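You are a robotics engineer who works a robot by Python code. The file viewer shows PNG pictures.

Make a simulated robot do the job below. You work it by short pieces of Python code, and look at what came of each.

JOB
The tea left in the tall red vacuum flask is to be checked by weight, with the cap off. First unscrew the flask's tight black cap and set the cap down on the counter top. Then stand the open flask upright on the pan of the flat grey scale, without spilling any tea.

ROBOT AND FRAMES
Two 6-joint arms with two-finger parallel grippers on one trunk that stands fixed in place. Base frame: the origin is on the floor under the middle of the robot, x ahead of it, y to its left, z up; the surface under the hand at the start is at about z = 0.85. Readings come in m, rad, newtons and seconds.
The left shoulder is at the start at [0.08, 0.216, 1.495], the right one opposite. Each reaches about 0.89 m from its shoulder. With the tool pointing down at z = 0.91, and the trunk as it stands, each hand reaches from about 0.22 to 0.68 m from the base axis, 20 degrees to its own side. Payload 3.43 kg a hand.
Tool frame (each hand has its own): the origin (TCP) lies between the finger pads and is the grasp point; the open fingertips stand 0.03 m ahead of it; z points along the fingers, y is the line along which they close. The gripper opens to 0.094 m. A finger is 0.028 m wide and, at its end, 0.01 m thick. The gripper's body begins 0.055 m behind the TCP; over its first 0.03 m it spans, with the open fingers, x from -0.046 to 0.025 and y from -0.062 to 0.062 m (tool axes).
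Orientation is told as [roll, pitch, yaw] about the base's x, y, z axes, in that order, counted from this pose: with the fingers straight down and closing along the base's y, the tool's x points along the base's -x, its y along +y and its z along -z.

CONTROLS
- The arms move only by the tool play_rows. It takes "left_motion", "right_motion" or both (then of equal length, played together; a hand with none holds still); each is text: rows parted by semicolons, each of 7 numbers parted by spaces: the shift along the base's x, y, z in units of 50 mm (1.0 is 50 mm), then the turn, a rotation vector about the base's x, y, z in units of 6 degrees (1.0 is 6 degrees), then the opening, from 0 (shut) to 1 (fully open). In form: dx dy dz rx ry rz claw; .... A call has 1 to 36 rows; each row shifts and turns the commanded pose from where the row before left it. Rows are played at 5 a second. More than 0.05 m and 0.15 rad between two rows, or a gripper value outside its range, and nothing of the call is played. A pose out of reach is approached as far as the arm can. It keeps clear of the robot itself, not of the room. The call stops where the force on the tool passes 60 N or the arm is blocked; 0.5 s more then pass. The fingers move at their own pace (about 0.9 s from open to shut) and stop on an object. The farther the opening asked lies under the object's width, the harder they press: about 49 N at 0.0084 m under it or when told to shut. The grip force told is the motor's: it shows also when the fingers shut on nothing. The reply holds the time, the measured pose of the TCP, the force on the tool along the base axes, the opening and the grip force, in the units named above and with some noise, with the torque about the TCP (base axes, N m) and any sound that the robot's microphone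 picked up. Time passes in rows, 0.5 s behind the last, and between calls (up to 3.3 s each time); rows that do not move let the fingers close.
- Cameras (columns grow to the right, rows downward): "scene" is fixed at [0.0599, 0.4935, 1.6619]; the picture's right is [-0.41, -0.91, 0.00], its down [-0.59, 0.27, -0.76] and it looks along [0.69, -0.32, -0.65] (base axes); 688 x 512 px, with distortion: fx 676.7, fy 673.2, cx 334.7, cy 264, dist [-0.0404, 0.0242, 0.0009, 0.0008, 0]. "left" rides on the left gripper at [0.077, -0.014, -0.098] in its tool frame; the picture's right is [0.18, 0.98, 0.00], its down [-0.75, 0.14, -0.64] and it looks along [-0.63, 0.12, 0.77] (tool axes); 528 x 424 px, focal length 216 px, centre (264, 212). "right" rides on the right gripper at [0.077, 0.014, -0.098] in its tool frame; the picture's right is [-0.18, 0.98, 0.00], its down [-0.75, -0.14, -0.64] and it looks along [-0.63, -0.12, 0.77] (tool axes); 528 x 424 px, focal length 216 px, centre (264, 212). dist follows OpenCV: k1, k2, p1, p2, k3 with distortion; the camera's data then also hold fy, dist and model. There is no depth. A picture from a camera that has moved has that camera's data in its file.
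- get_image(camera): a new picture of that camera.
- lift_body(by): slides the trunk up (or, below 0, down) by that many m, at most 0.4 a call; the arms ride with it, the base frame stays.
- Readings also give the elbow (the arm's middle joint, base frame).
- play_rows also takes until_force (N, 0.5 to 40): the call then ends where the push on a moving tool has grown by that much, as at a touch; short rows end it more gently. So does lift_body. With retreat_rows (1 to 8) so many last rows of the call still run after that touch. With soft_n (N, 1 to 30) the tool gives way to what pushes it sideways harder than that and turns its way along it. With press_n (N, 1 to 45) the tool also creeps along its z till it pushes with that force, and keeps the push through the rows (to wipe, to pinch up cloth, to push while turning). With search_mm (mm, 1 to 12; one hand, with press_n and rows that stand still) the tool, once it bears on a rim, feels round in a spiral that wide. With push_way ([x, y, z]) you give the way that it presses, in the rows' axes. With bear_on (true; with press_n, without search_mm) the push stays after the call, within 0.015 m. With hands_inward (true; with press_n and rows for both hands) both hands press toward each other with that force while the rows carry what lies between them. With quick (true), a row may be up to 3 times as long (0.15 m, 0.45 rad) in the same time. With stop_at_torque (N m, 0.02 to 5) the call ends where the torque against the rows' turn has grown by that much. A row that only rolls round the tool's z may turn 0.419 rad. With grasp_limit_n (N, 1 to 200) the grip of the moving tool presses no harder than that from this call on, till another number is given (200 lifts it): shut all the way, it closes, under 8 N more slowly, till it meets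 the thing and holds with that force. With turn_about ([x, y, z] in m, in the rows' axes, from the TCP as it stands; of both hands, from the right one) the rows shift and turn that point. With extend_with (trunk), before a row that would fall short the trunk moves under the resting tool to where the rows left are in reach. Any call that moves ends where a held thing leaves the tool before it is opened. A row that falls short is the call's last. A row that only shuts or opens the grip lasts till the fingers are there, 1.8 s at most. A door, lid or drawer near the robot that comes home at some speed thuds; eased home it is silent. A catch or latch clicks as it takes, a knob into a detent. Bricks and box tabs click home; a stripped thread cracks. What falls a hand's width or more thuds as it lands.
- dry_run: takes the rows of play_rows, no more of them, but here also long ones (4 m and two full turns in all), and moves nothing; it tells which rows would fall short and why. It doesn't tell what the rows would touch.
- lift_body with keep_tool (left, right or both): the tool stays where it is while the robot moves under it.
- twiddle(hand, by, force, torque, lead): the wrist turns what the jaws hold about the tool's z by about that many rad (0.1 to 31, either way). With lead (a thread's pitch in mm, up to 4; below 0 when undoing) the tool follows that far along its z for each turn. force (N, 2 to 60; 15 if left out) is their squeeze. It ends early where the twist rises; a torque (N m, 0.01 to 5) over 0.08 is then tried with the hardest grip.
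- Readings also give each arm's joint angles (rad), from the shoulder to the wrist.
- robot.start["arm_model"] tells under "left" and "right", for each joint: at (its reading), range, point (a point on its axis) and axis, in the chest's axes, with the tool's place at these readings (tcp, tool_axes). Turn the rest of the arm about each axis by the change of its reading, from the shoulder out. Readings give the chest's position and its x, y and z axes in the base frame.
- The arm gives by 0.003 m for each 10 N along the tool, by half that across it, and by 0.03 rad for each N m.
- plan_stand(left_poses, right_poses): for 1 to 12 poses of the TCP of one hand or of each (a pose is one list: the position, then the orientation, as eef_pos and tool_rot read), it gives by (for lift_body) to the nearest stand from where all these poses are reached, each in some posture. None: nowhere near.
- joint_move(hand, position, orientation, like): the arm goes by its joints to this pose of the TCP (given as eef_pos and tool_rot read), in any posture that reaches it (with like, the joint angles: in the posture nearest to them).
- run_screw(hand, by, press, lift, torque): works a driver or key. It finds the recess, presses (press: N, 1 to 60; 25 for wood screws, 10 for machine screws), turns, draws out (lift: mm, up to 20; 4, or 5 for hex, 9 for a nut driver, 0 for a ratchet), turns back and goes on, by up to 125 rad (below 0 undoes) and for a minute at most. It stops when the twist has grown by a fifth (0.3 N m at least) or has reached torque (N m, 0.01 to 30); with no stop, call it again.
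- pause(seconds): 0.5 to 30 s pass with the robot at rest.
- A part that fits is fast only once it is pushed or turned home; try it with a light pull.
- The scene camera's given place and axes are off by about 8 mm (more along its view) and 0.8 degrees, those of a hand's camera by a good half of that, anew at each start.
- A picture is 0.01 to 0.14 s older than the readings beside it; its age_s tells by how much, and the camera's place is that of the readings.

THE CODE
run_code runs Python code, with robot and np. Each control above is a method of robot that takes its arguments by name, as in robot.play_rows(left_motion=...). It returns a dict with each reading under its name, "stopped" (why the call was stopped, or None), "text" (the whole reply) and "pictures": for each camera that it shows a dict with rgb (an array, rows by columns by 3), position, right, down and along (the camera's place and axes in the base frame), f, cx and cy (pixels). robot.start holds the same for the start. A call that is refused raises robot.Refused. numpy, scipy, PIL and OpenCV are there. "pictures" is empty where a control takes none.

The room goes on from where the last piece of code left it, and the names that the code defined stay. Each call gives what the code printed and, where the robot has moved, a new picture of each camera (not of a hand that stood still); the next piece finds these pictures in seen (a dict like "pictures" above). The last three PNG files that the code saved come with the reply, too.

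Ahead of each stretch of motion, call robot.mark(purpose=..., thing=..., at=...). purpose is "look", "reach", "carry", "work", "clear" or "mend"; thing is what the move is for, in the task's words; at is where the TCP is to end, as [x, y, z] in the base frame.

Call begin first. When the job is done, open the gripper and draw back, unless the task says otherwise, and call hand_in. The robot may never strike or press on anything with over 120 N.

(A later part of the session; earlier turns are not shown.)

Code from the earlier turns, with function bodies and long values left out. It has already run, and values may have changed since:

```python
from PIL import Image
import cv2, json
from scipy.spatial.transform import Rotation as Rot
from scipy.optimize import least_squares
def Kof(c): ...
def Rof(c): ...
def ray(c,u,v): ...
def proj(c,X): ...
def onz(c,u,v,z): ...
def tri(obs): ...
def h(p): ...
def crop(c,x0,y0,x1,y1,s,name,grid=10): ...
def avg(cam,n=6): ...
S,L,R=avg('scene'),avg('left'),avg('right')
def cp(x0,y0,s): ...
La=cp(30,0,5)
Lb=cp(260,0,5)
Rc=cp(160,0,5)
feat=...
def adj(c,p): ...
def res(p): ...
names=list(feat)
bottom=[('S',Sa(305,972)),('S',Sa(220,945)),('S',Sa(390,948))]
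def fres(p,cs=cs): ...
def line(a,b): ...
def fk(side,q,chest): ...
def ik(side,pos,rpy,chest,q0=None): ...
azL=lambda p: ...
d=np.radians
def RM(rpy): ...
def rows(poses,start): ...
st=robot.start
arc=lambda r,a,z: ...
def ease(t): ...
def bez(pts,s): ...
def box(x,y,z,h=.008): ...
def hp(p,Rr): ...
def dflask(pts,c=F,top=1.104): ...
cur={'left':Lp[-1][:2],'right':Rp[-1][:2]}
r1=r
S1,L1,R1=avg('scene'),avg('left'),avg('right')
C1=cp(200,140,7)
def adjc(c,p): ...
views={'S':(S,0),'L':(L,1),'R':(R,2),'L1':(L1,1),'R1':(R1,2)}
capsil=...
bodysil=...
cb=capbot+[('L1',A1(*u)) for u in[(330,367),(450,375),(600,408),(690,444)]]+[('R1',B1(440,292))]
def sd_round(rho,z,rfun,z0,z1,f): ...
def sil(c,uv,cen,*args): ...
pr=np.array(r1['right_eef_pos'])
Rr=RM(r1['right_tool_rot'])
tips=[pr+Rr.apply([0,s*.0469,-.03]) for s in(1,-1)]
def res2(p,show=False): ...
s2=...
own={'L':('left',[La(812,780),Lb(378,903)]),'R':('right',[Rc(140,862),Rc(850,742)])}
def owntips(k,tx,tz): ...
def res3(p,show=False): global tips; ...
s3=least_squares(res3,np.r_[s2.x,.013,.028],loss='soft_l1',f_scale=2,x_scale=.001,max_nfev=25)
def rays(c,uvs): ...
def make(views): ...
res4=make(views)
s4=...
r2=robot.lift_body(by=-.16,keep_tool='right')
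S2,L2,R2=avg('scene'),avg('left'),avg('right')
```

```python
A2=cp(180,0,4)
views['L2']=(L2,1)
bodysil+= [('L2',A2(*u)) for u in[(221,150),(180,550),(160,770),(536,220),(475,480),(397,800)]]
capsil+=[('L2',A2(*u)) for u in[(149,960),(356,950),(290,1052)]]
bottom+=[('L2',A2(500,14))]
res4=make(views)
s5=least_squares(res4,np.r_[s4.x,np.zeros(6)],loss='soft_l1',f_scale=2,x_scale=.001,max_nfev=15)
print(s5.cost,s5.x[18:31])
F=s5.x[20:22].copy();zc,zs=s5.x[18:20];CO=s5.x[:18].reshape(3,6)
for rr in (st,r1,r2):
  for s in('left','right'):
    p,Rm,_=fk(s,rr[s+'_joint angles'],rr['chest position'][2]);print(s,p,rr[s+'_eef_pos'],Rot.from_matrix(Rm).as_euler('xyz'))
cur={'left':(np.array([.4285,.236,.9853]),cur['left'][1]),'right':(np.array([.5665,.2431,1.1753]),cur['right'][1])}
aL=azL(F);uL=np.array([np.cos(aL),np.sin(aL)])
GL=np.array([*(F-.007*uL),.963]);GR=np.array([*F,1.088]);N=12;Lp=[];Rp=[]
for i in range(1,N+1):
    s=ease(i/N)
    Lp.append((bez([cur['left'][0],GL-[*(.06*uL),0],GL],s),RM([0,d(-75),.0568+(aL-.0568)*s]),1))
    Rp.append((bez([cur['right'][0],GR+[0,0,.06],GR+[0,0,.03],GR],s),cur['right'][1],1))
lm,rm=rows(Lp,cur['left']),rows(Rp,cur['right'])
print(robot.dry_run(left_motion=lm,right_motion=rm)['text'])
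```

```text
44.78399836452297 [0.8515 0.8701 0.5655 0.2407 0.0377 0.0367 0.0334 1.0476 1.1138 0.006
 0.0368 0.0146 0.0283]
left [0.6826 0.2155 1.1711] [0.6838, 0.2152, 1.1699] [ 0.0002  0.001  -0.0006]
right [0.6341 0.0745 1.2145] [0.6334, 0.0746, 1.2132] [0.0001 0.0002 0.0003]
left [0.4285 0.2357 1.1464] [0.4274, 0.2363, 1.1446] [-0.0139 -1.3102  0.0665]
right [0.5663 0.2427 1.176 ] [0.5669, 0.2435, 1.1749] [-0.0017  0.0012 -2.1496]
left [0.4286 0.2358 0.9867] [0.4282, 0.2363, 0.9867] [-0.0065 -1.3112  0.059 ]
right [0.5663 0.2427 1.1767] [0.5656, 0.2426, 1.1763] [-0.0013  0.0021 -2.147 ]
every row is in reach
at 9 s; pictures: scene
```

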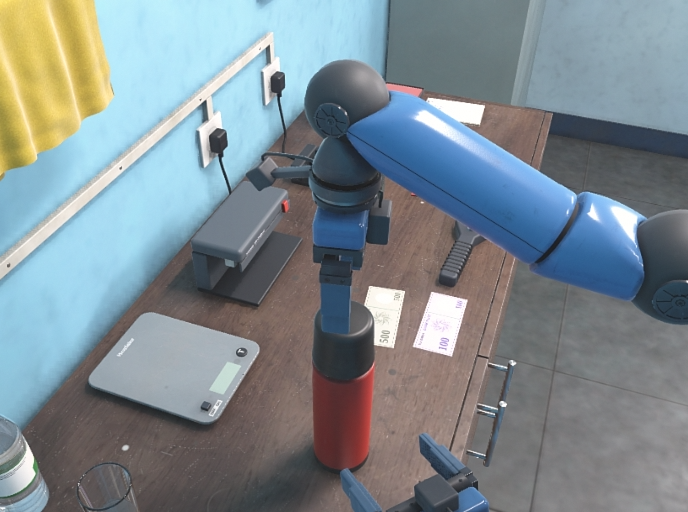

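```python
robot.mark(purpose='reach',thing='tall red vacuum flask (left hand) and its black cap (right hand)',at=GL.tolist())
r3=robot.play_rows(left_motion=lm,right_motion=rm);print(r3['text'])
cur={'left':Lp[-1][:2],'right':Rp[-1][:2]};print(GL,GR)
def showfk(rr):
  for s in('left','right'):
    p,Rm,_=fk(s,rr[s+'_joint angles'],rr['chest position'][2]);print(s,'fk',p,Rot.from_matrix(Rm).as_euler('xyz'))
showfk(r3)
S3,L3,R3=avg('scene'),avg('left'),avg('right')
crop(R3,160,50,380,290,4,'a.png');crop(S3,260,240,440,500,4,'b.png')
```

```text
time_s: 12.1
left_eef_pos: [0.5559, 0.2407, 0.9627]
left_tool_rot: [-0.015, -1.308, 0.066]
left_wrist_force: [0.5, 0.6, 0.3]
left_wrist_torque: [0.02, 0.02, -0.01]
left_width: 0.0941
left_grasp_force: 0.1
left_joint angles: [0.056, -0.206, 0.0, 2.03, 0.01, -0.513, -0.007]
left_elbow: [0.0415, 0.2134, 0.9733]
right_eef_pos: [0.5662, 0.2402, 1.0887]
right_tool_rot: [-0.003, 0.0, -2.149]
right_wrist_force: [-0.9, -0.6, -0.4]
right_wrist_torque: [0.0, 0.0, 0.01]
right_width: 0.0937
right_grasp_force: 0.0
right_joint angles: [-0.754, 1.199, 0.0, 0.66, 0.002, -1.861, 2.902]
right_elbow: [0.3372, 0.0252, 1.2372]
left joints allow a turn about the tool's z of: [2.967, -2.967]
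right joints allow a turn about the tool's z of: [0.0, -5.76]
trunk travel left (down, up): [-0.666, 0.174]
chest position: [0.0006, -0.0004, 1.335]
chest axes: [[1.0, 0.0, -0.0003], [0.0, 1.0, 0.0], [0.0003, 0.0, 1.0]]
[0.5585 0.2403 0.963 ] [0.5655 0.2407 1.088 ]
left fk [0.5567 0.2413 0.9642] [-0.0088 -1.311   0.0601]
right fk [0.5656 0.2402 1.088 ] [-0.0021 -0.0008 -2.1472]
at 12 s; pictures: scene, right, left, a.png, b.png
```

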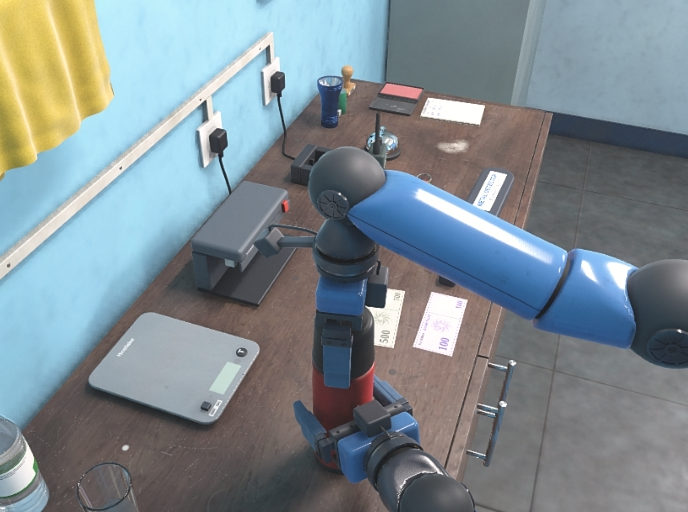

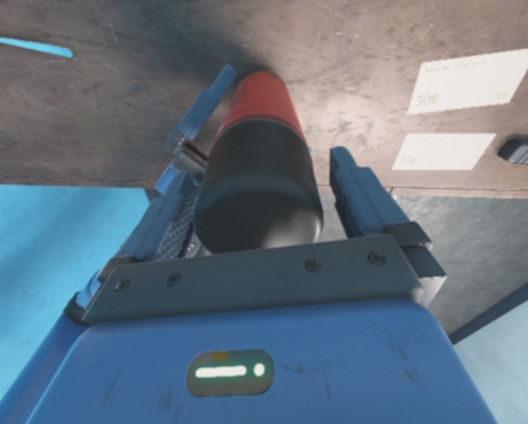

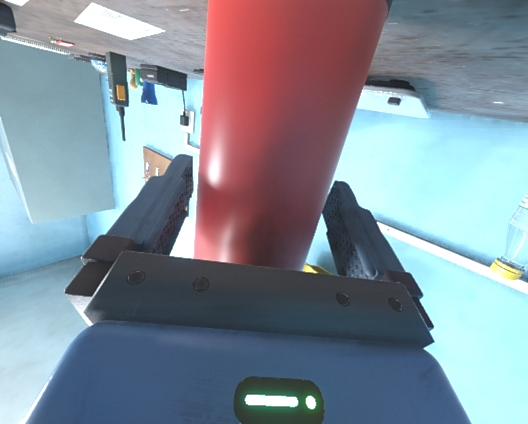

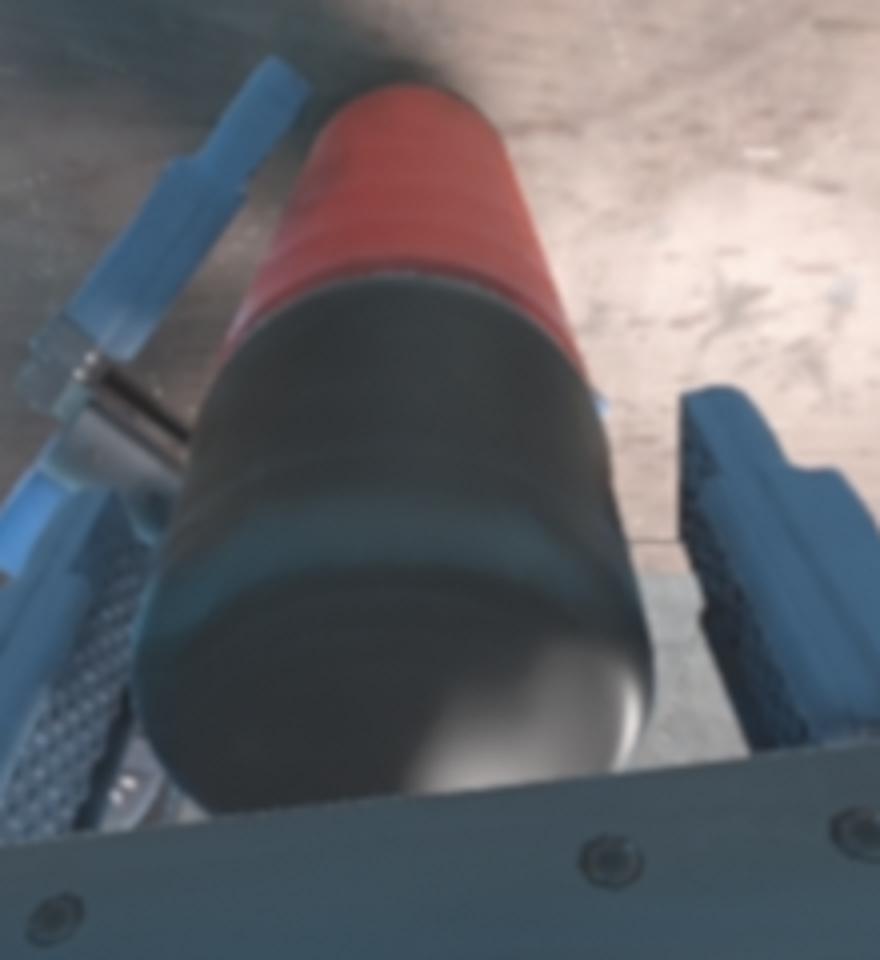

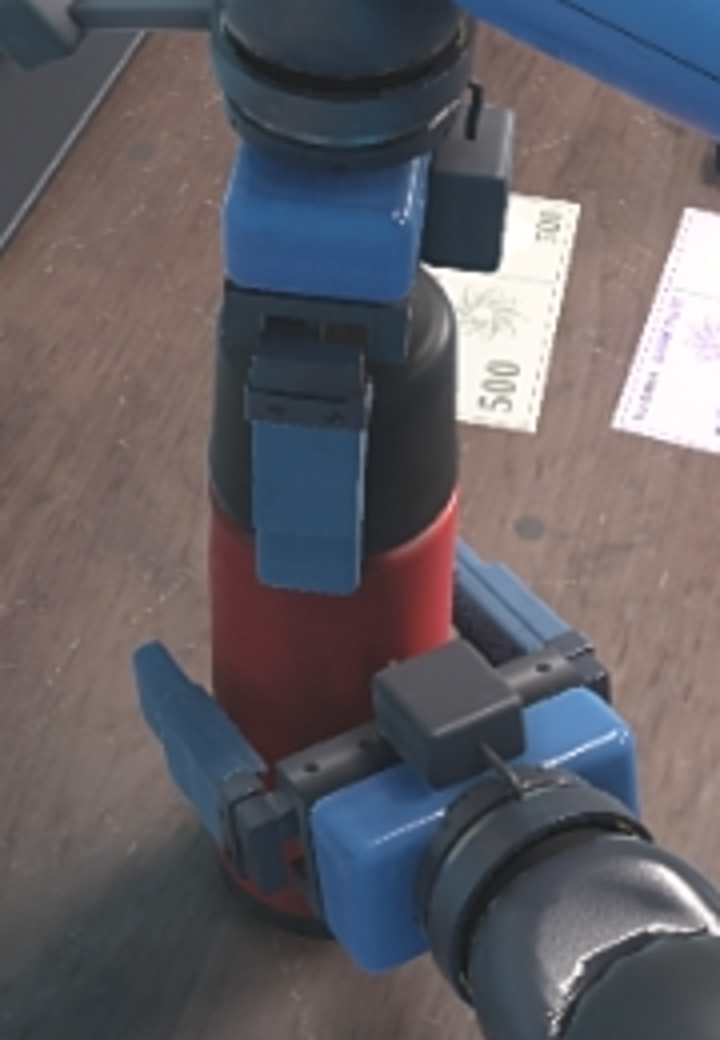

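```python
robot.mark(purpose='work',thing="the flask's black cap",at=GR.tolist())
Z='0 0 0 0 0 0 '
r4=robot.play_rows(left_motion='; '.join(Z+str(g) for g in[.85,.78,0,0,0,0,0]),right_motion='; '.join(Z+str(g) for g in[1,.88,.8,.72,0,0,0]));print(r4['text']);showfk(r4)
```

```text
time_s: 15.3
left_eef_pos: [0.556, 0.2404, 0.9621]
left_tool_rot: [0.004, -1.31, 0.047]
left_wrist_force: [0.3, -4.9, 1.1]
left_mean force: [0.25, -2.04, 0.03]
left_wrist_torque: [0.11, -0.03, -0.06]
left_width: 0.0759
left_grasp_force: 46.0
left_joint angles: [0.056, -0.206, 0.0, 2.028, 0.016, -0.51, -0.016]
left_elbow: [0.0415, 0.2134, 0.9733]
right_eef_pos: [0.5655, 0.2402, 1.0895]
right_tool_rot: [-0.003, 0.002, -2.149]
right_wrist_force: [-1.7, 1.4, -0.6]
right_mean force: [-0.63, 0.53, 0.15]
right_wrist_torque: [-0.02, 0.03, 0.0]
right_width: 0.0728
right_grasp_force: 49.0
right_joint angles: [-0.754, 1.199, 0.0, 0.66, 0.002, -1.859, 2.904]
right_elbow: [0.3372, 0.0252, 1.2372]
left joints allow a turn about the tool's z of: [2.967, -2.967]
right joints allow a turn about the tool's z of: [0.0, -5.76]
trunk travel left (down, up): [-0.666, 0.174]
chest position: [0.0003, -0.0009, 1.335]
chest axes: [[1.0, -0.0001, -0.0001], [0.0001, 1.0, 0.0003], [0.0001, -0.0003, 1.0]]
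left fk [0.5569 0.2407 0.9637] [ 0.0025 -1.3121  0.0455]
right fk [0.5659 0.2405 1.088 ] [-0.0016  0.0011 -2.1492]
at 15 s; pictures: scene, right, left
```

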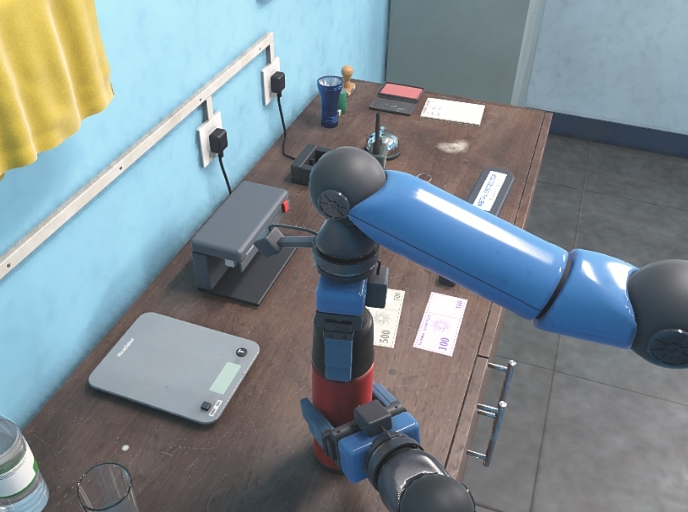

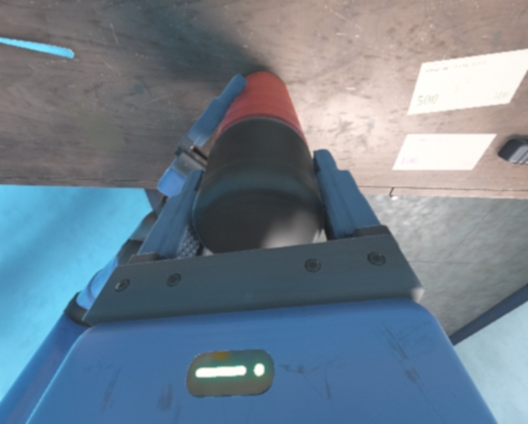

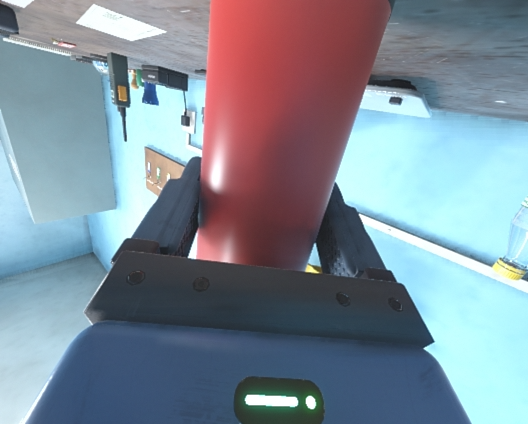

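```python
yawR=d(-123)
def brief(r):
    print('stopped:',r['stopped'])
    print('\n'.join(l for l in r['text'].split('\n') if not any(k in l for k in('elbow','chest axes','trunk travel'))))
def unscrew(degs,lead,**kw):
    global yawR
    p=cur['right'][0].copy();ps=[]
    for a in degs:
        yawR+=d(a);p=p+[0,0,lead*a/360];ps.append((p,RM([0,0,yawR]),0))
    r=robot.play_rows(right_motion=rows(ps,cur['right']),**kw);cur['right']=ps[-1][:2];return r
robot.mark(purpose='work',thing="the flask's black cap",at=(GR+[0,0,.001]).tolist())
r5=unscrew([3,5,7,9,12,15,15,14,10],.004);brief(r5);showfk(r5)
```

```text
stopped: None
time_s: 17.6
left_eef_pos: [0.5547, 0.2424, 0.9633]
left_tool_rot: [0.012, -1.311, 0.038]
left_wrist_force: [-5.0, -1.5, 1.0]
left_wrist_torque: [0.23, -0.08, 0.02]
left_width: 0.0752
left_grasp_force: 41.8
left_joint angles: [0.058, -0.211, 0.0, 2.032, 0.01, -0.508, -0.014]
right_eef_pos: [0.5669, 0.2407, 1.0902]
right_tool_rot: [0.013, 0.0, -0.581]
right_wrist_force: [4.7, 3.0, -0.8]
right_wrist_torque: [0.23, -0.08, -0.1]
right_width: 0.0728
right_grasp_force: 48.1
right_joint angles: [-0.752, 1.192, 0.0, 0.682, 0.003, -1.861, 1.333]
right joints allow a turn about the tool's z of: [1.571, -4.189]
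chest position: [0.0002, -0.0002, 1.335]
left fk [0.5551 0.2421 0.9638] [ 0.0177 -1.313   0.0348]
right fk [0.5675 0.2404 1.0903] [ 0.0135 -0.     -0.5799]
at 18 s; pictures: scene, right
```

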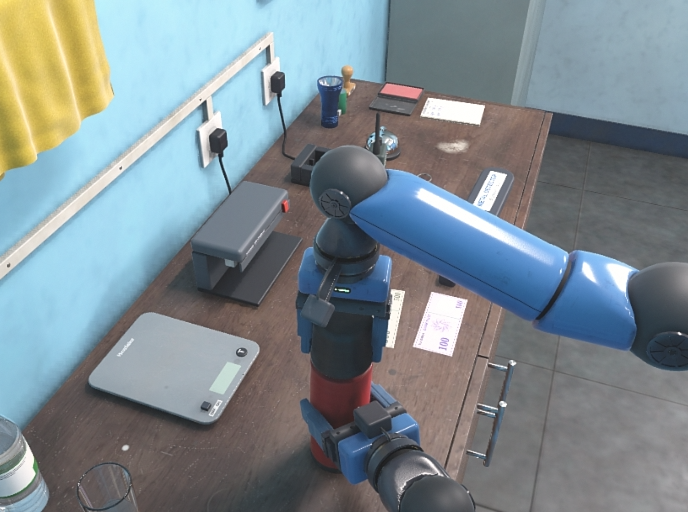

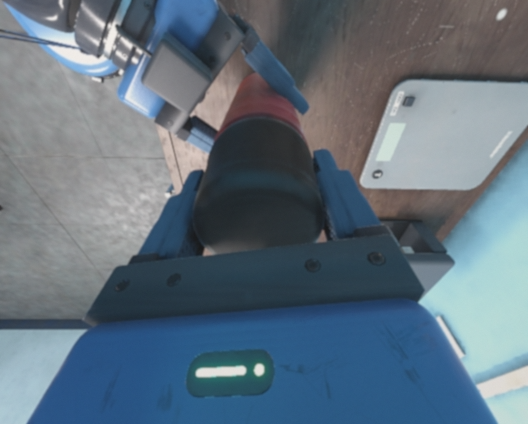

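```python
S5,L5,R5=avg('scene'),avg('left'),avg('right')
Image.fromarray(np.hstack([r4['pictures']['left']['rgb'],L5['rgb']])).save('a.png')
Image.fromarray(np.hstack([r4['pictures']['scene']['rgb'][250:500,270:430],S5['rgb'][250:500,270:430]])).resize((1280,1000),Image.BICUBIC).save('b.png')
def rededges(c,vs,u0=150,u1=430):
    im=c['rgb'].astype(float);s=im[...,0]-im[...,1];out=[]
    for v in vs:
        row=s[v,u0:u1];i=np.where(row>8)[0];m=np.argmax(row);a=m
        g=np.abs(np.diff(im[v,u0:u1],axis=0)).sum(1)
        while row[a]>20:a-=1
        b=m
        while row[b]>5:b+=1
        def ref(k):
            w=g[k-3:k+3]**2;return u0+(np.arange(k-3,k+3)+.5)@w/w.sum()
        out+=[(ref(a),v),(ref(b),v)]
    return out
def fitcyl(c,uv,rb=.0377):
    o,dd=rays(c,uv)
    def r(p):
        a=np.array([p[2],p[3],1]);n=np.cross(dd,a);n/=np.linalg.norm(n,axis=1)[:,None]
        return (np.abs(n@(np.array([p[0],p[1],.963])-o))-rb)*1000
    x0=o+.11*np.array([1,.15,0]);s=least_squares(r,[x0[0],x0[1],0,0],loss='soft_l1',f_scale=.3);return s.x,np.abs(s.fun).mean()
for c in (L3,r4['pictures']['left'],L5):
    print(fitcyl(adjc(c,CO[1]),rededges(c,list(range(30,150,8))+[245,250,255])))
```

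```text
Traceback (most recent call last):
  File "code23", line 3, in <module>
    Image.fromarray(np.hstack([r4['pictures']['left']['rgb'],L5['rgb']])).save('a.png')
                               ~~~~~~~~~~~~~~^^^^^^^^
KeyError: 'left'
at 18 s; pictures: none, as the robot has not moved
```

```python
Image.fromarray(np.hstack([L3['rgb'],L5['rgb']])).save('a.png')
Image.fromarray(np.hstack([S3['rgb'][250:500,270:430],S5['rgb'][250:500,270:430]])).resize((1280,1000),Image.BICUBIC).save('b.png')
def rededges(c,vs,u0=170,u1=430):
    im=c['rgb'].astype(float);s=im[...,0]-im[...,1];out=[]
    for v in vs:
        row=s[v,u0:u1];m=np.argmax(row);a=m
        g=np.abs(np.diff(im[v,u0:u1],axis=0)).sum(1)
        while row[a]>20:a-=1
        b=m
        while row[b]>5:b+=1
        def ref(k):
            w=g[k-3:k+3]**2;return u0+(np.arange(k-3,k+3)+.5)@w/w.sum()
        out+=[(ref(a),v),(ref(b),v)]
    return out
def fitcyl(c,uv,rb=.0377,z=.963):
    o,dd=rays(c,uv)
    def r(p):
        a=np.array([p[2],p[3],1]);n=np.cross(dd,a);n/=np.linalg.norm(n,axis=1)[:,None]
        return (np.abs(n@(np.array([p[0],p[1],z])-o))-rb)*1000
    x0=o+.12*dd.mean(0);s=least_squares(r,[x0[0],x0[1],0,0],loss='soft_l1',f_scale=.3);return s.x,np.abs(s.fun).mean()
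VS=list(range(30,145,8))+[250,255]
for c in (L3,L5):
    print(fitcyl(adjc(c,CO[1]),rededges(c,VS)),c['position'])
```

```text
(array([ 0.5672,  0.2401,  0.0304, -0.0023]), np.float64(0.2936706553744117)) [0.4434 0.2212 0.9147]
(array([ 0.569 ,  0.2421,  0.0274, -0.0145]), np.float64(0.349030837594167)) [0.4412 0.2222 0.9148]
at 18 s; pictures: a.png, b.png
```

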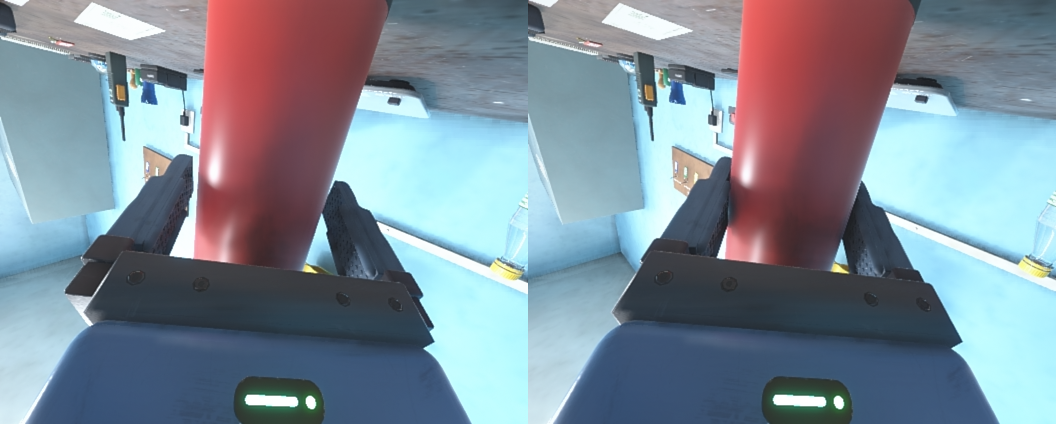

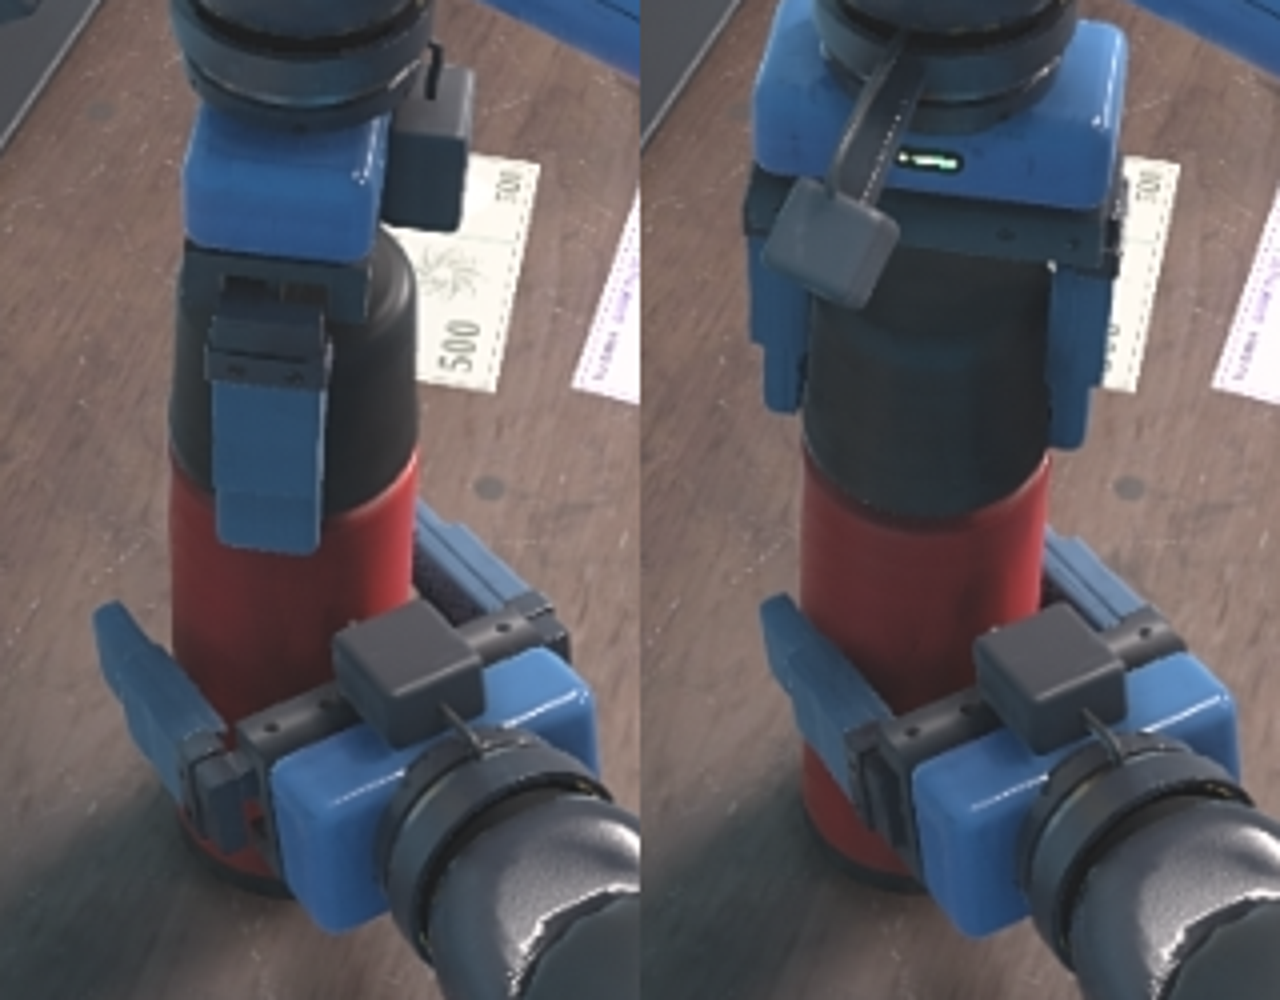

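```python
def unscrew(degs,lead,shift=(0,0),**kw):
    global yawR
    p=cur['right'][0].copy();ps=[];T=sum(degs)
    for a in degs:
        yawR+=d(a);p=p+[shift[0]*a/T,shift[1]*a/T,lead*a/360];ps.append((p,RM([0,0,yawR]),0))
    r=robot.play_rows(right_motion=rows(ps,cur['right']),**kw);cur['right']=ps[-1][:2];return r
robot.mark(purpose='work',thing="the flask's black cap",at=(cur['right'][0]+[.001,.001,.003]).tolist())
r6=unscrew([8,15]+[20]*10+[10,3],.004,shift=(.0012,.0006),stop_at_torque=1.5);brief(r6);showfk(r6);print(cur['right'][0],yawR)
S6,L6,R6=avg('scene'),avg('left'),avg('right')
print(fitcyl(adjc(L6,CO[1]),rededges(L6,VS)))
Image.fromarray(np.hstack([S5['rgb'][250:500,270:430],S6['rgb'][250:500,270:430]])).resize((1280,1000),Image.BICUBIC).save('b.png')
```

```text
stopped: None
time_s: 20.7
left_eef_pos: [0.5551, 0.2422, 0.9628]
left_tool_rot: [-0.003, -1.312, 0.058]
left_wrist_force: [-1.9, 0.6, 0.7]
left_wrist_torque: [0.07, -0.03, 0.07]
left_width: 0.0751
left_grasp_force: 41.7
left_joint angles: [0.058, -0.208, 0.0, 2.03, 0.009, -0.51, -0.009]
right_eef_pos: [0.568, 0.2435, 1.0915]
right_tool_rot: [-0.005, 0.01, -2.746]
right_wrist_force: [2.9, 2.4, -0.1]
right_wrist_torque: [0.3, -0.16, -0.08]
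right_width: 0.0728
right_grasp_force: 48.3
right_joint angles: [-0.754, 1.203, 0.0, 0.667, 0.002, -1.859, -2.782]
right joints allow a turn about the tool's z of: [5.76, -0.175]
chest position: [0.0003, 0.0001, 1.335]
left fk [0.5561 0.2423 0.9638] [ 0.0025 -1.312   0.051 ]
right fk [0.5673 0.2419 1.0929] [-0.0056  0.0104 -2.7464]
[0.5667 0.2413 1.0916] 3.5430183815484884
(array([ 0.5684,  0.2431,  0.0156, -0.006 ]), np.float64(0.318785229002295))
at 21 s; pictures: scene, right, b.png
```

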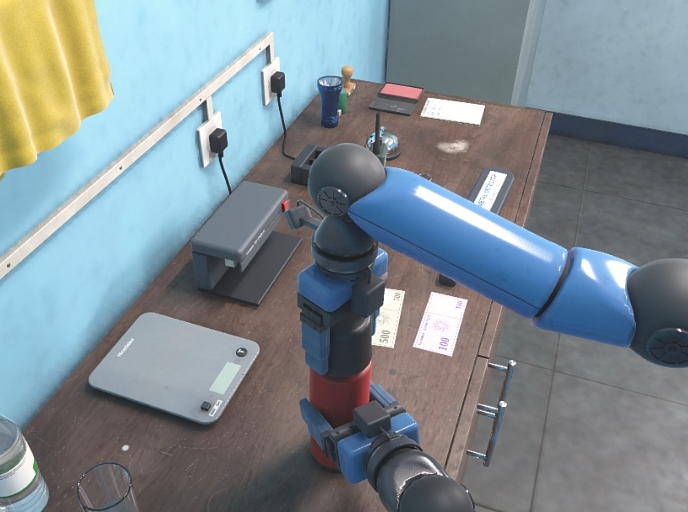

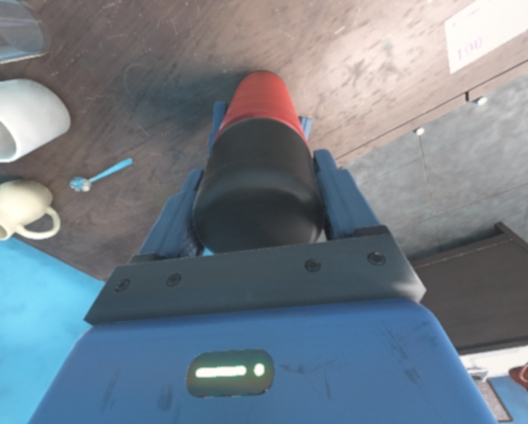

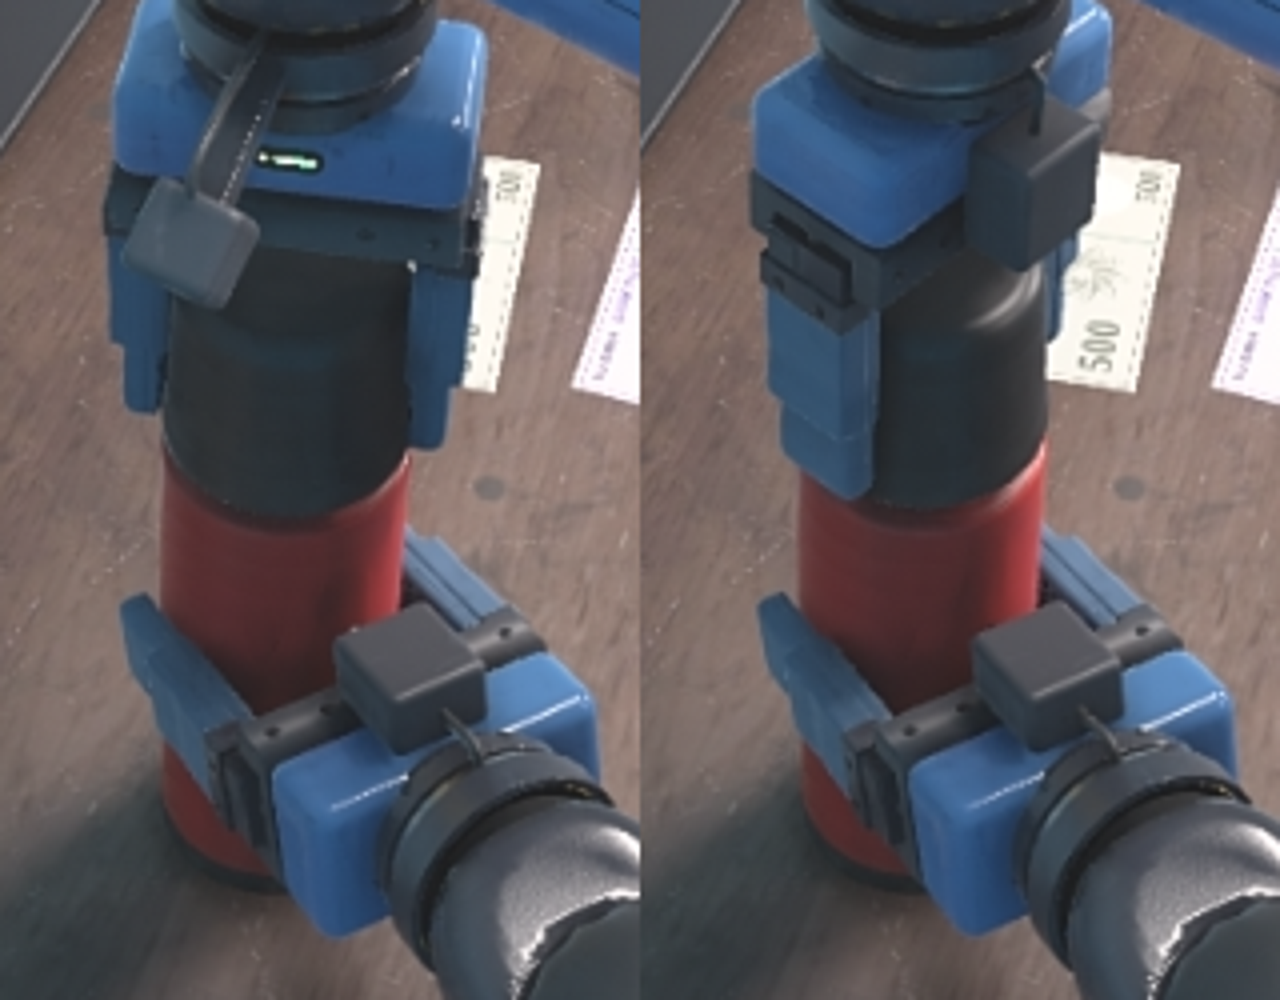

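```python
robot.mark(purpose='work',thing="the flask's black cap",at=(cur['right'][0]+[0,0,.009]).tolist())
r7=robot.play_rows(right_motion='; '.join(['0 0 0.03 0 0 0 0']*6),until_force=5);brief(r7);showfk(r7)
```

```text
stopped: stopped in row 4 (right hand): the force on the tool changed by as much as was asked; the commanded pose now lies on the row's line, as far along as the tool got
time_s: 22.0
left_eef_pos: [0.5555, 0.2417, 0.9628]
left_tool_rot: [-0.002, -1.309, 0.054]
left_wrist_force: [0.2, -0.8, -0.3]
left_wrist_torque: [0.1, 0.01, 0.06]
left_width: 0.075
left_grasp_force: 41.8
left_joint angles: [0.056, -0.208, 0.0, 2.032, 0.005, -0.515, -0.005]
right_eef_pos: [0.5676, 0.2416, 1.0932]
right_tool_rot: [-0.007, 0.007, -2.743]
right_wrist_force: [0.8, 1.0, -1.4]
right_wrist_torque: [0.04, -0.02, -0.05]
right_width: 0.0728
right_grasp_force: 48.5
right_joint angles: [-0.752, 1.204, 0.0, 0.663, 0.003, -1.857, -2.786]
right joints allow a turn about the tool's z of: [5.76, -0.175]
chest position: [0.0008, 0.0001, 1.335]
stopped in row 4 (right hand): the force on the tool changed by as much as was asked; the commanded pose now lies on the row's line, as far along as the tool got
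left fk [0.5559 0.2417 0.9638] [ 0.0025 -1.309   0.051 ]
right fk [0.5681 0.2411 1.0923] [-0.0061  0.0092 -2.7441]
at 22 s; pictures: scene
```

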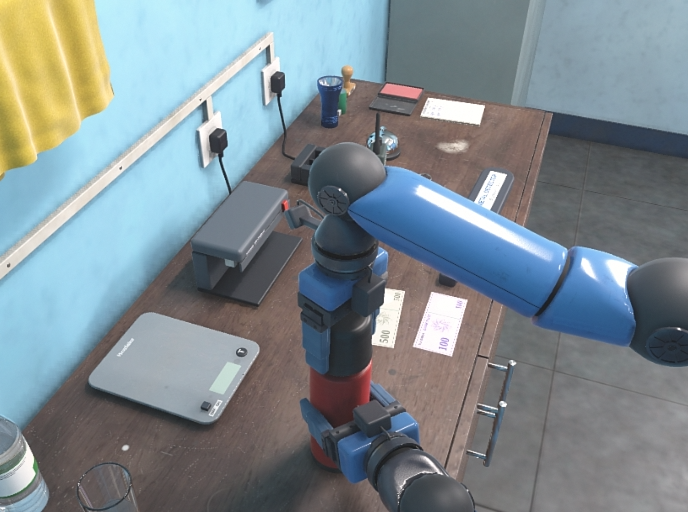

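```python
robot.mark(purpose='work',thing="the flask's black cap",at=[.567,.2415,1.0925])
back=[8,18]+[23]*12+[16,8]
r8=robot.play_rows(right_motion='; '.join([Z+'0.97']+[f'0 0 0 0 0 {-a/6:.4f} 0.97' for a in back]));yawR-=d(sum(back));brief(r8);showfk(r8);print(yawR)
S8,L8,R8=avg('scene'),avg('left'),avg('right')
print(fitcyl(adjc(L8,CO[1]),rededges(L8,VS)))
Image.fromarray(np.hstack([S3['rgb'][250:500,270:430],S8['rgb'][250:500,270:430]])).resize((1280,1000),Image.BICUBIC).save('b.png')
Image.fromarray(np.hstack([R3['rgb'][50:290,180:340],R8['rgb'][50:290,180:340]])).resize((1280,960),Image.BICUBIC).save('a.png')
```

```text
stopped: None
time_s: 27.1
left_eef_pos: [0.5555, 0.2417, 0.9627]
left_tool_rot: [-0.013, -1.307, 0.067]
left_wrist_force: [0.3, 1.5, -0.8]
left_wrist_torque: [-0.04, -0.01, -0.02]
left_width: 0.0744
left_grasp_force: 40.2
left_joint angles: [0.058, -0.208, 0.0, 2.032, 0.014, -0.515, -0.01]
right_eef_pos: [0.5662, 0.2414, 1.0926]
right_tool_rot: [-0.003, -0.004, -2.147]
right_wrist_force: [0.2, -0.7, -0.1]
right_wrist_torque: [-0.02, -0.01, 0.01]
right_width: 0.0909
right_grasp_force: 0.1
right_joint angles: [-0.754, 1.208, 0.0, 0.656, 0.003, -1.868, 2.901]
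right joints allow a turn about the tool's z of: [0.0, -5.76]
chest position: [0.0008, 0.0, 1.335]
left fk [0.5559 0.2418 0.9639] [-0.0125 -1.309   0.0639]
right fk [0.5656 0.2404 1.0927] [-0.0035 -0.0025 -2.1459]
-2.1467549799530263
(array([ 0.5701,  0.2425,  0.0313, -0.0007]), np.float64(0.33734705866104814))
at 27 s; pictures: scene, right, b.png, a.png
```

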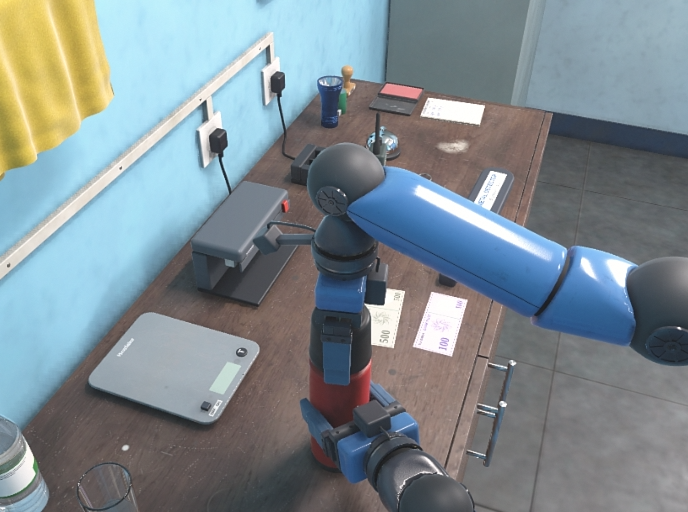

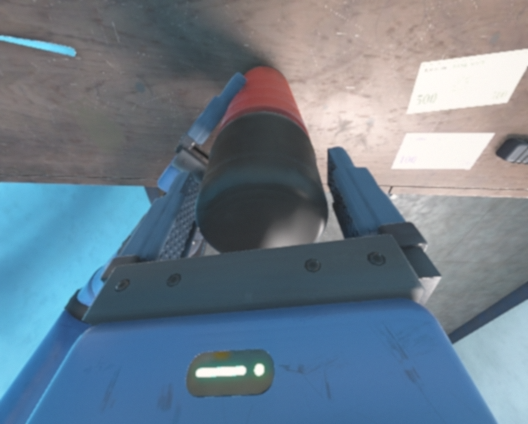

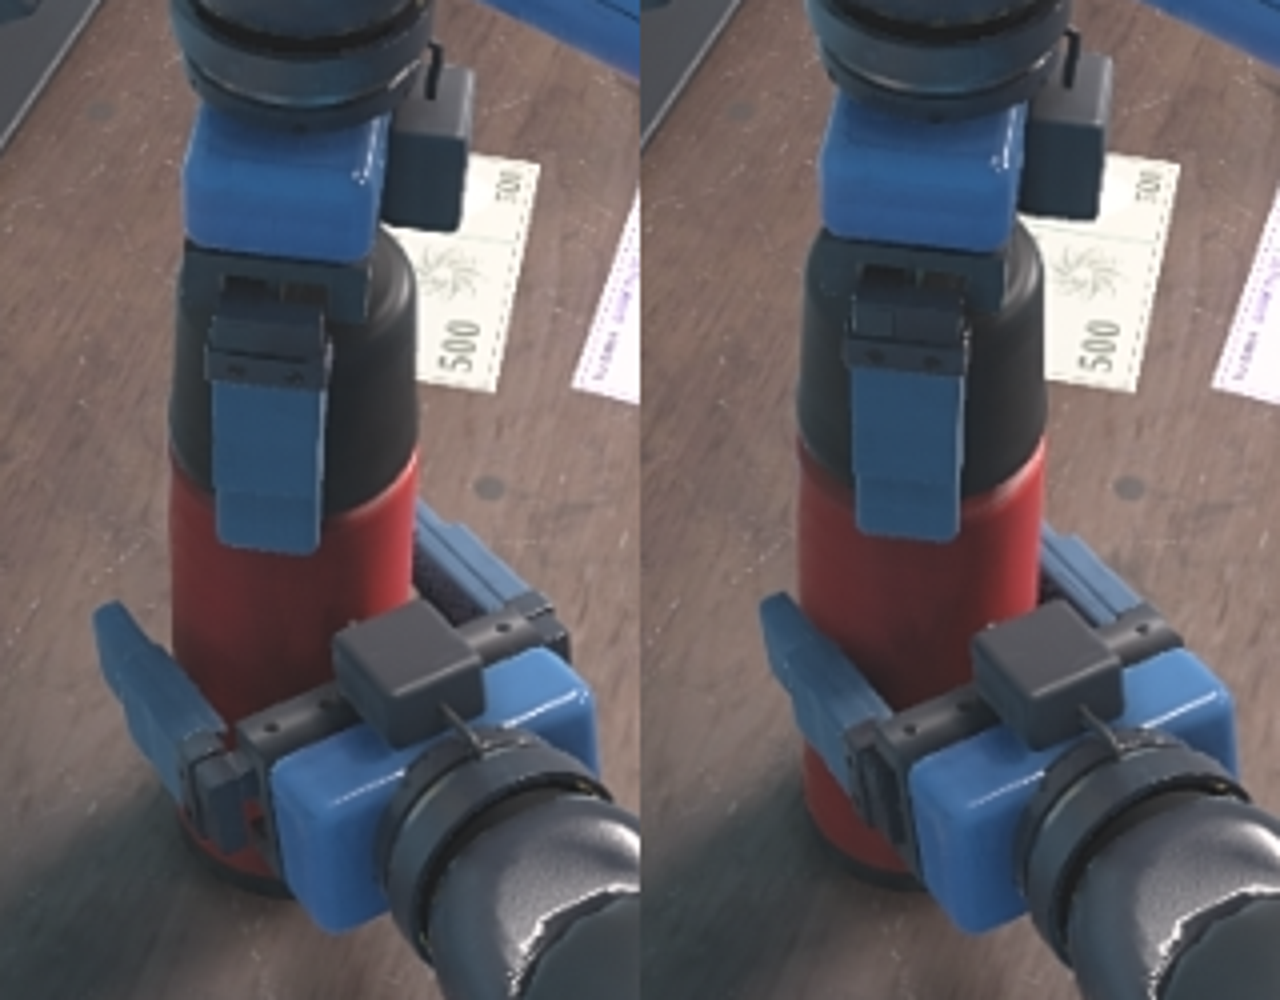

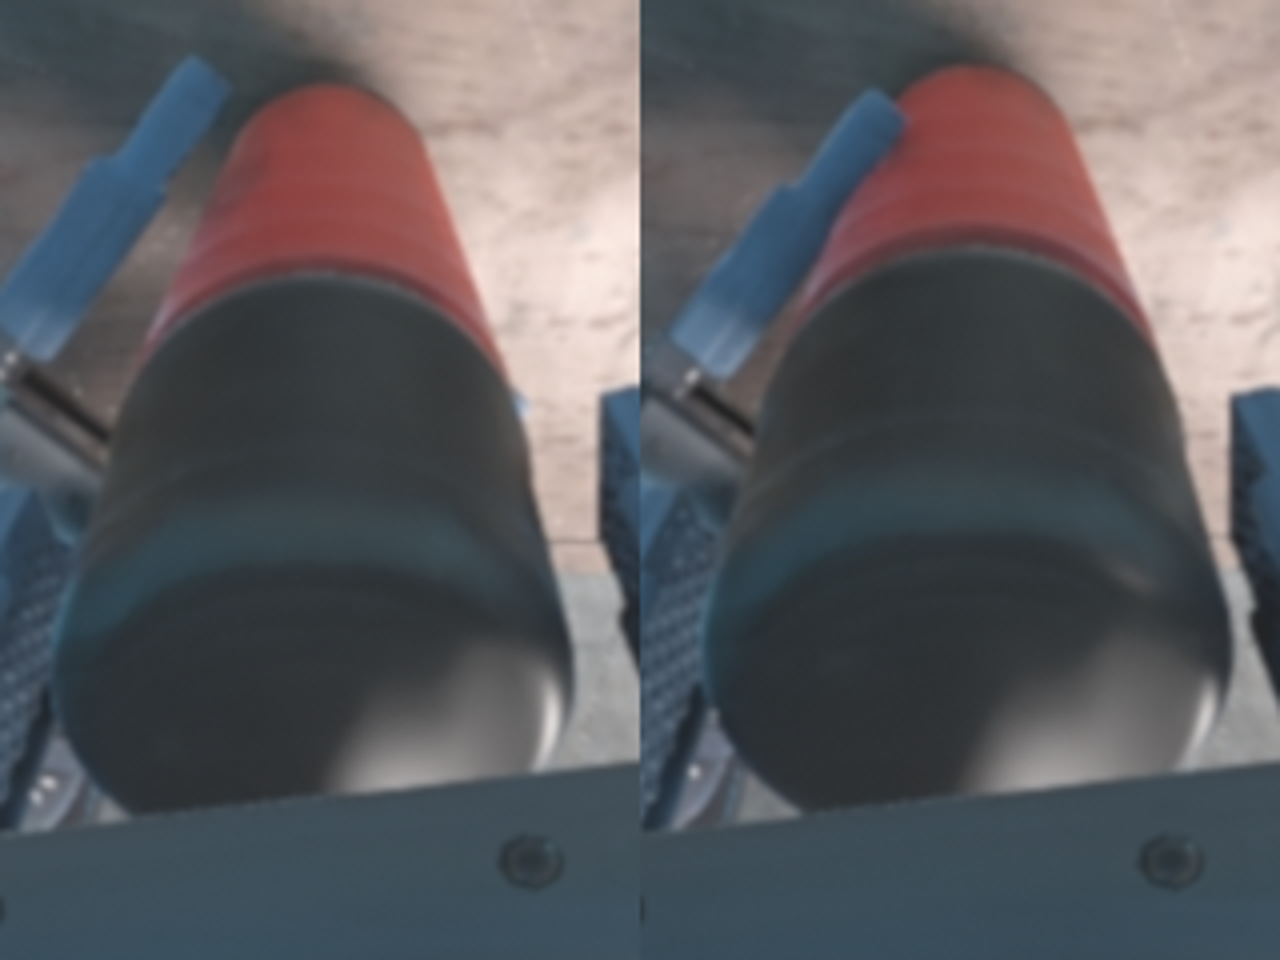

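```python
cur['right']=(np.array([.566,.241,1.0926]),RM([0,0,yawR]))
p0=cur['right'][0];p1=p0+[.0035,.0018,-.0005]
robot.mark(purpose='work',thing="the flask's black cap",at=(p1+[0,0,.004]).tolist())
ps=[(p1,cur['right'][1],.9),(p1,cur['right'][1],.78),(p1,cur['right'][1],0),(p1,cur['right'][1],0)]
p=p1.copy()
for a in [8,16]+[22]*13+[12,4]:
    yawR+=d(a);p=p+[0,0,.0045*a/360];ps.append((p,RM([0,0,yawR]),0))
r9=robot.play_rows(right_motion=rows(ps,cur['right']),stop_at_torque=1.5);cur['right']=ps[-1][:2];brief(r9);showfk(r9);print(cur['right'][0])
S9,L9,R9=avg('scene'),avg('left'),avg('right')
print(fitcyl(adjc(L9,CO[1]),rededges(L9,VS)))
Image.fromarray(np.hstack([S6['rgb'][250:500,270:430],S9['rgb'][250:500,270:430]])).resize((1280,1000),Image.BICUBIC).save('b.png')
```

```text
stopped: None
time_s: 32.1
left_eef_pos: [0.5555, 0.2417, 0.9627]
left_tool_rot: [-0.019, -1.307, 0.068]
left_wrist_force: [0.2, -1.2, -0.1]
left_wrist_torque: [-0.05, 0.05, -0.06]
left_width: 0.074
left_grasp_force: 47.9
left_joint angles: [0.059, -0.208, 0.0, 2.032, 0.021, -0.517, -0.017]
right_eef_pos: [0.5701, 0.2429, 1.0968]
right_tool_rot: [0.001, -0.003, -2.736]
right_wrist_force: [-0.4, 0.0, 0.0]
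right_wrist_torque: [-0.01, -0.02, 0.01]
right_width: 0.0736
right_grasp_force: 47.7
right_joint angles: [-0.752, 1.244, 0.0, 0.592, 0.002, -1.84, -2.796]
right joints allow a turn about the tool's z of: [5.76, -0.175]
chest position: [0.0008, -0.0002, 1.335]
left fk [0.5558 0.2415 0.9635] [-0.0125 -1.3071  0.0613]
right fk [0.57   0.2425 1.0966] [-0.0004 -0.0036 -2.7344]
[0.5695 0.2428 1.0962]
(array([ 0.5719,  0.2436,  0.0464, -0.0025]), np.float64(0.2994181928296836))
at 32 s; pictures: scene, right, b.png
```

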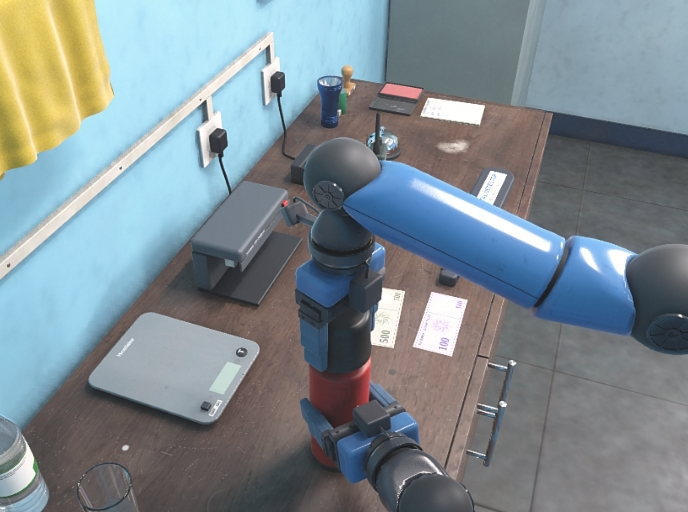

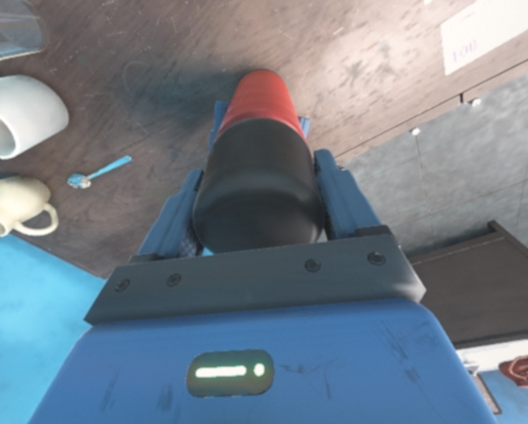

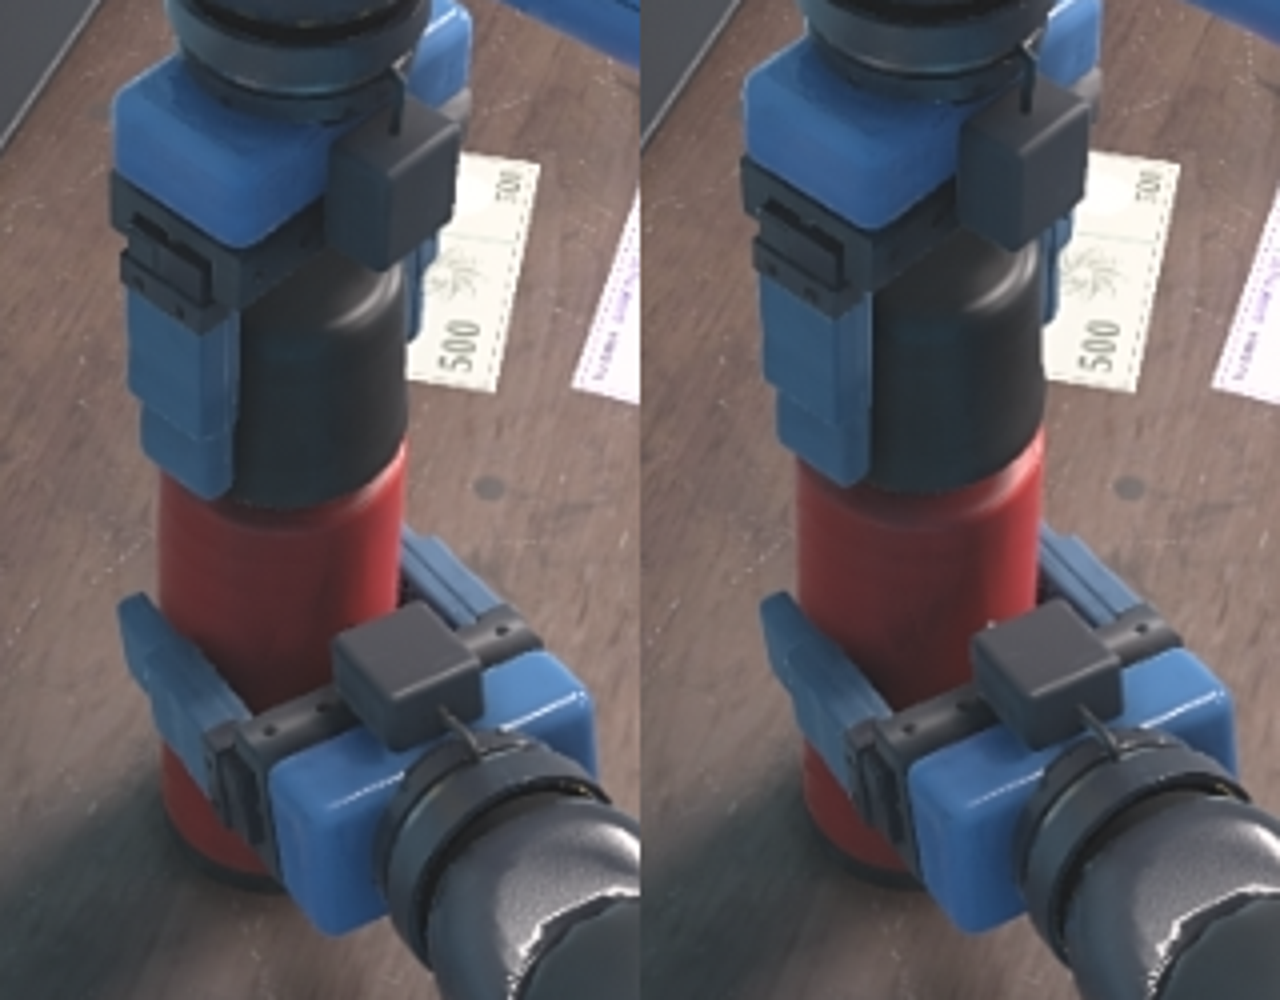

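```python
steps=[1.5]*4+[3]+[5]*11
robot.mark(purpose='carry',thing="the flask's black cap",at=(cur['right'][0]+[0,0,sum(steps)/1000]).tolist())
r10=robot.play_rows(right_motion='; '.join(f'0 0 {s/50} 0 0 0 0' for s in steps),until_force=5);brief(r10);showfk(r10)
if not r10['stopped']: cur['right']=(cur['right'][0]+[0,0,sum(steps)/1000],cur['right'][1])
S10,L10,R10=avg('scene'),avg('left'),avg('right')
crop(S10,260,230,440,490,4,'b.png')
```

```text
stopped: None
time_s: 35.7
left_eef_pos: [0.5556, 0.2417, 0.9627]
left_tool_rot: [-0.019, -1.307, 0.068]
left_wrist_force: [-1.6, -0.5, -1.0]
left_wrist_torque: [-0.03, 0.04, 0.01]
left_width: 0.074
left_grasp_force: 47.9
left_joint angles: [0.059, -0.208, 0.0, 2.032, 0.021, -0.517, -0.017]
right_eef_pos: [0.5696, 0.2424, 1.16]
right_tool_rot: [-0.001, -0.005, -2.737]
right_wrist_force: [0.2, -0.2, -0.6]
right_wrist_torque: [0.0, -0.01, 0.01]
right_width: 0.0736
right_grasp_force: 47.0
right_joint angles: [-0.752, 1.333, 0.0, 0.606, 0.002, -1.941, -2.791]
right joints allow a turn about the tool's z of: [5.76, -0.175]
chest position: [0.0008, -0.0002, 1.335]
left fk [0.5558 0.2415 0.9635] [-0.0125 -1.3071  0.0613]
right fk [0.5697 0.2423 1.1608] [-0.001  -0.0017 -2.7392]
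at 36 s; pictures: scene, right, b.png
```

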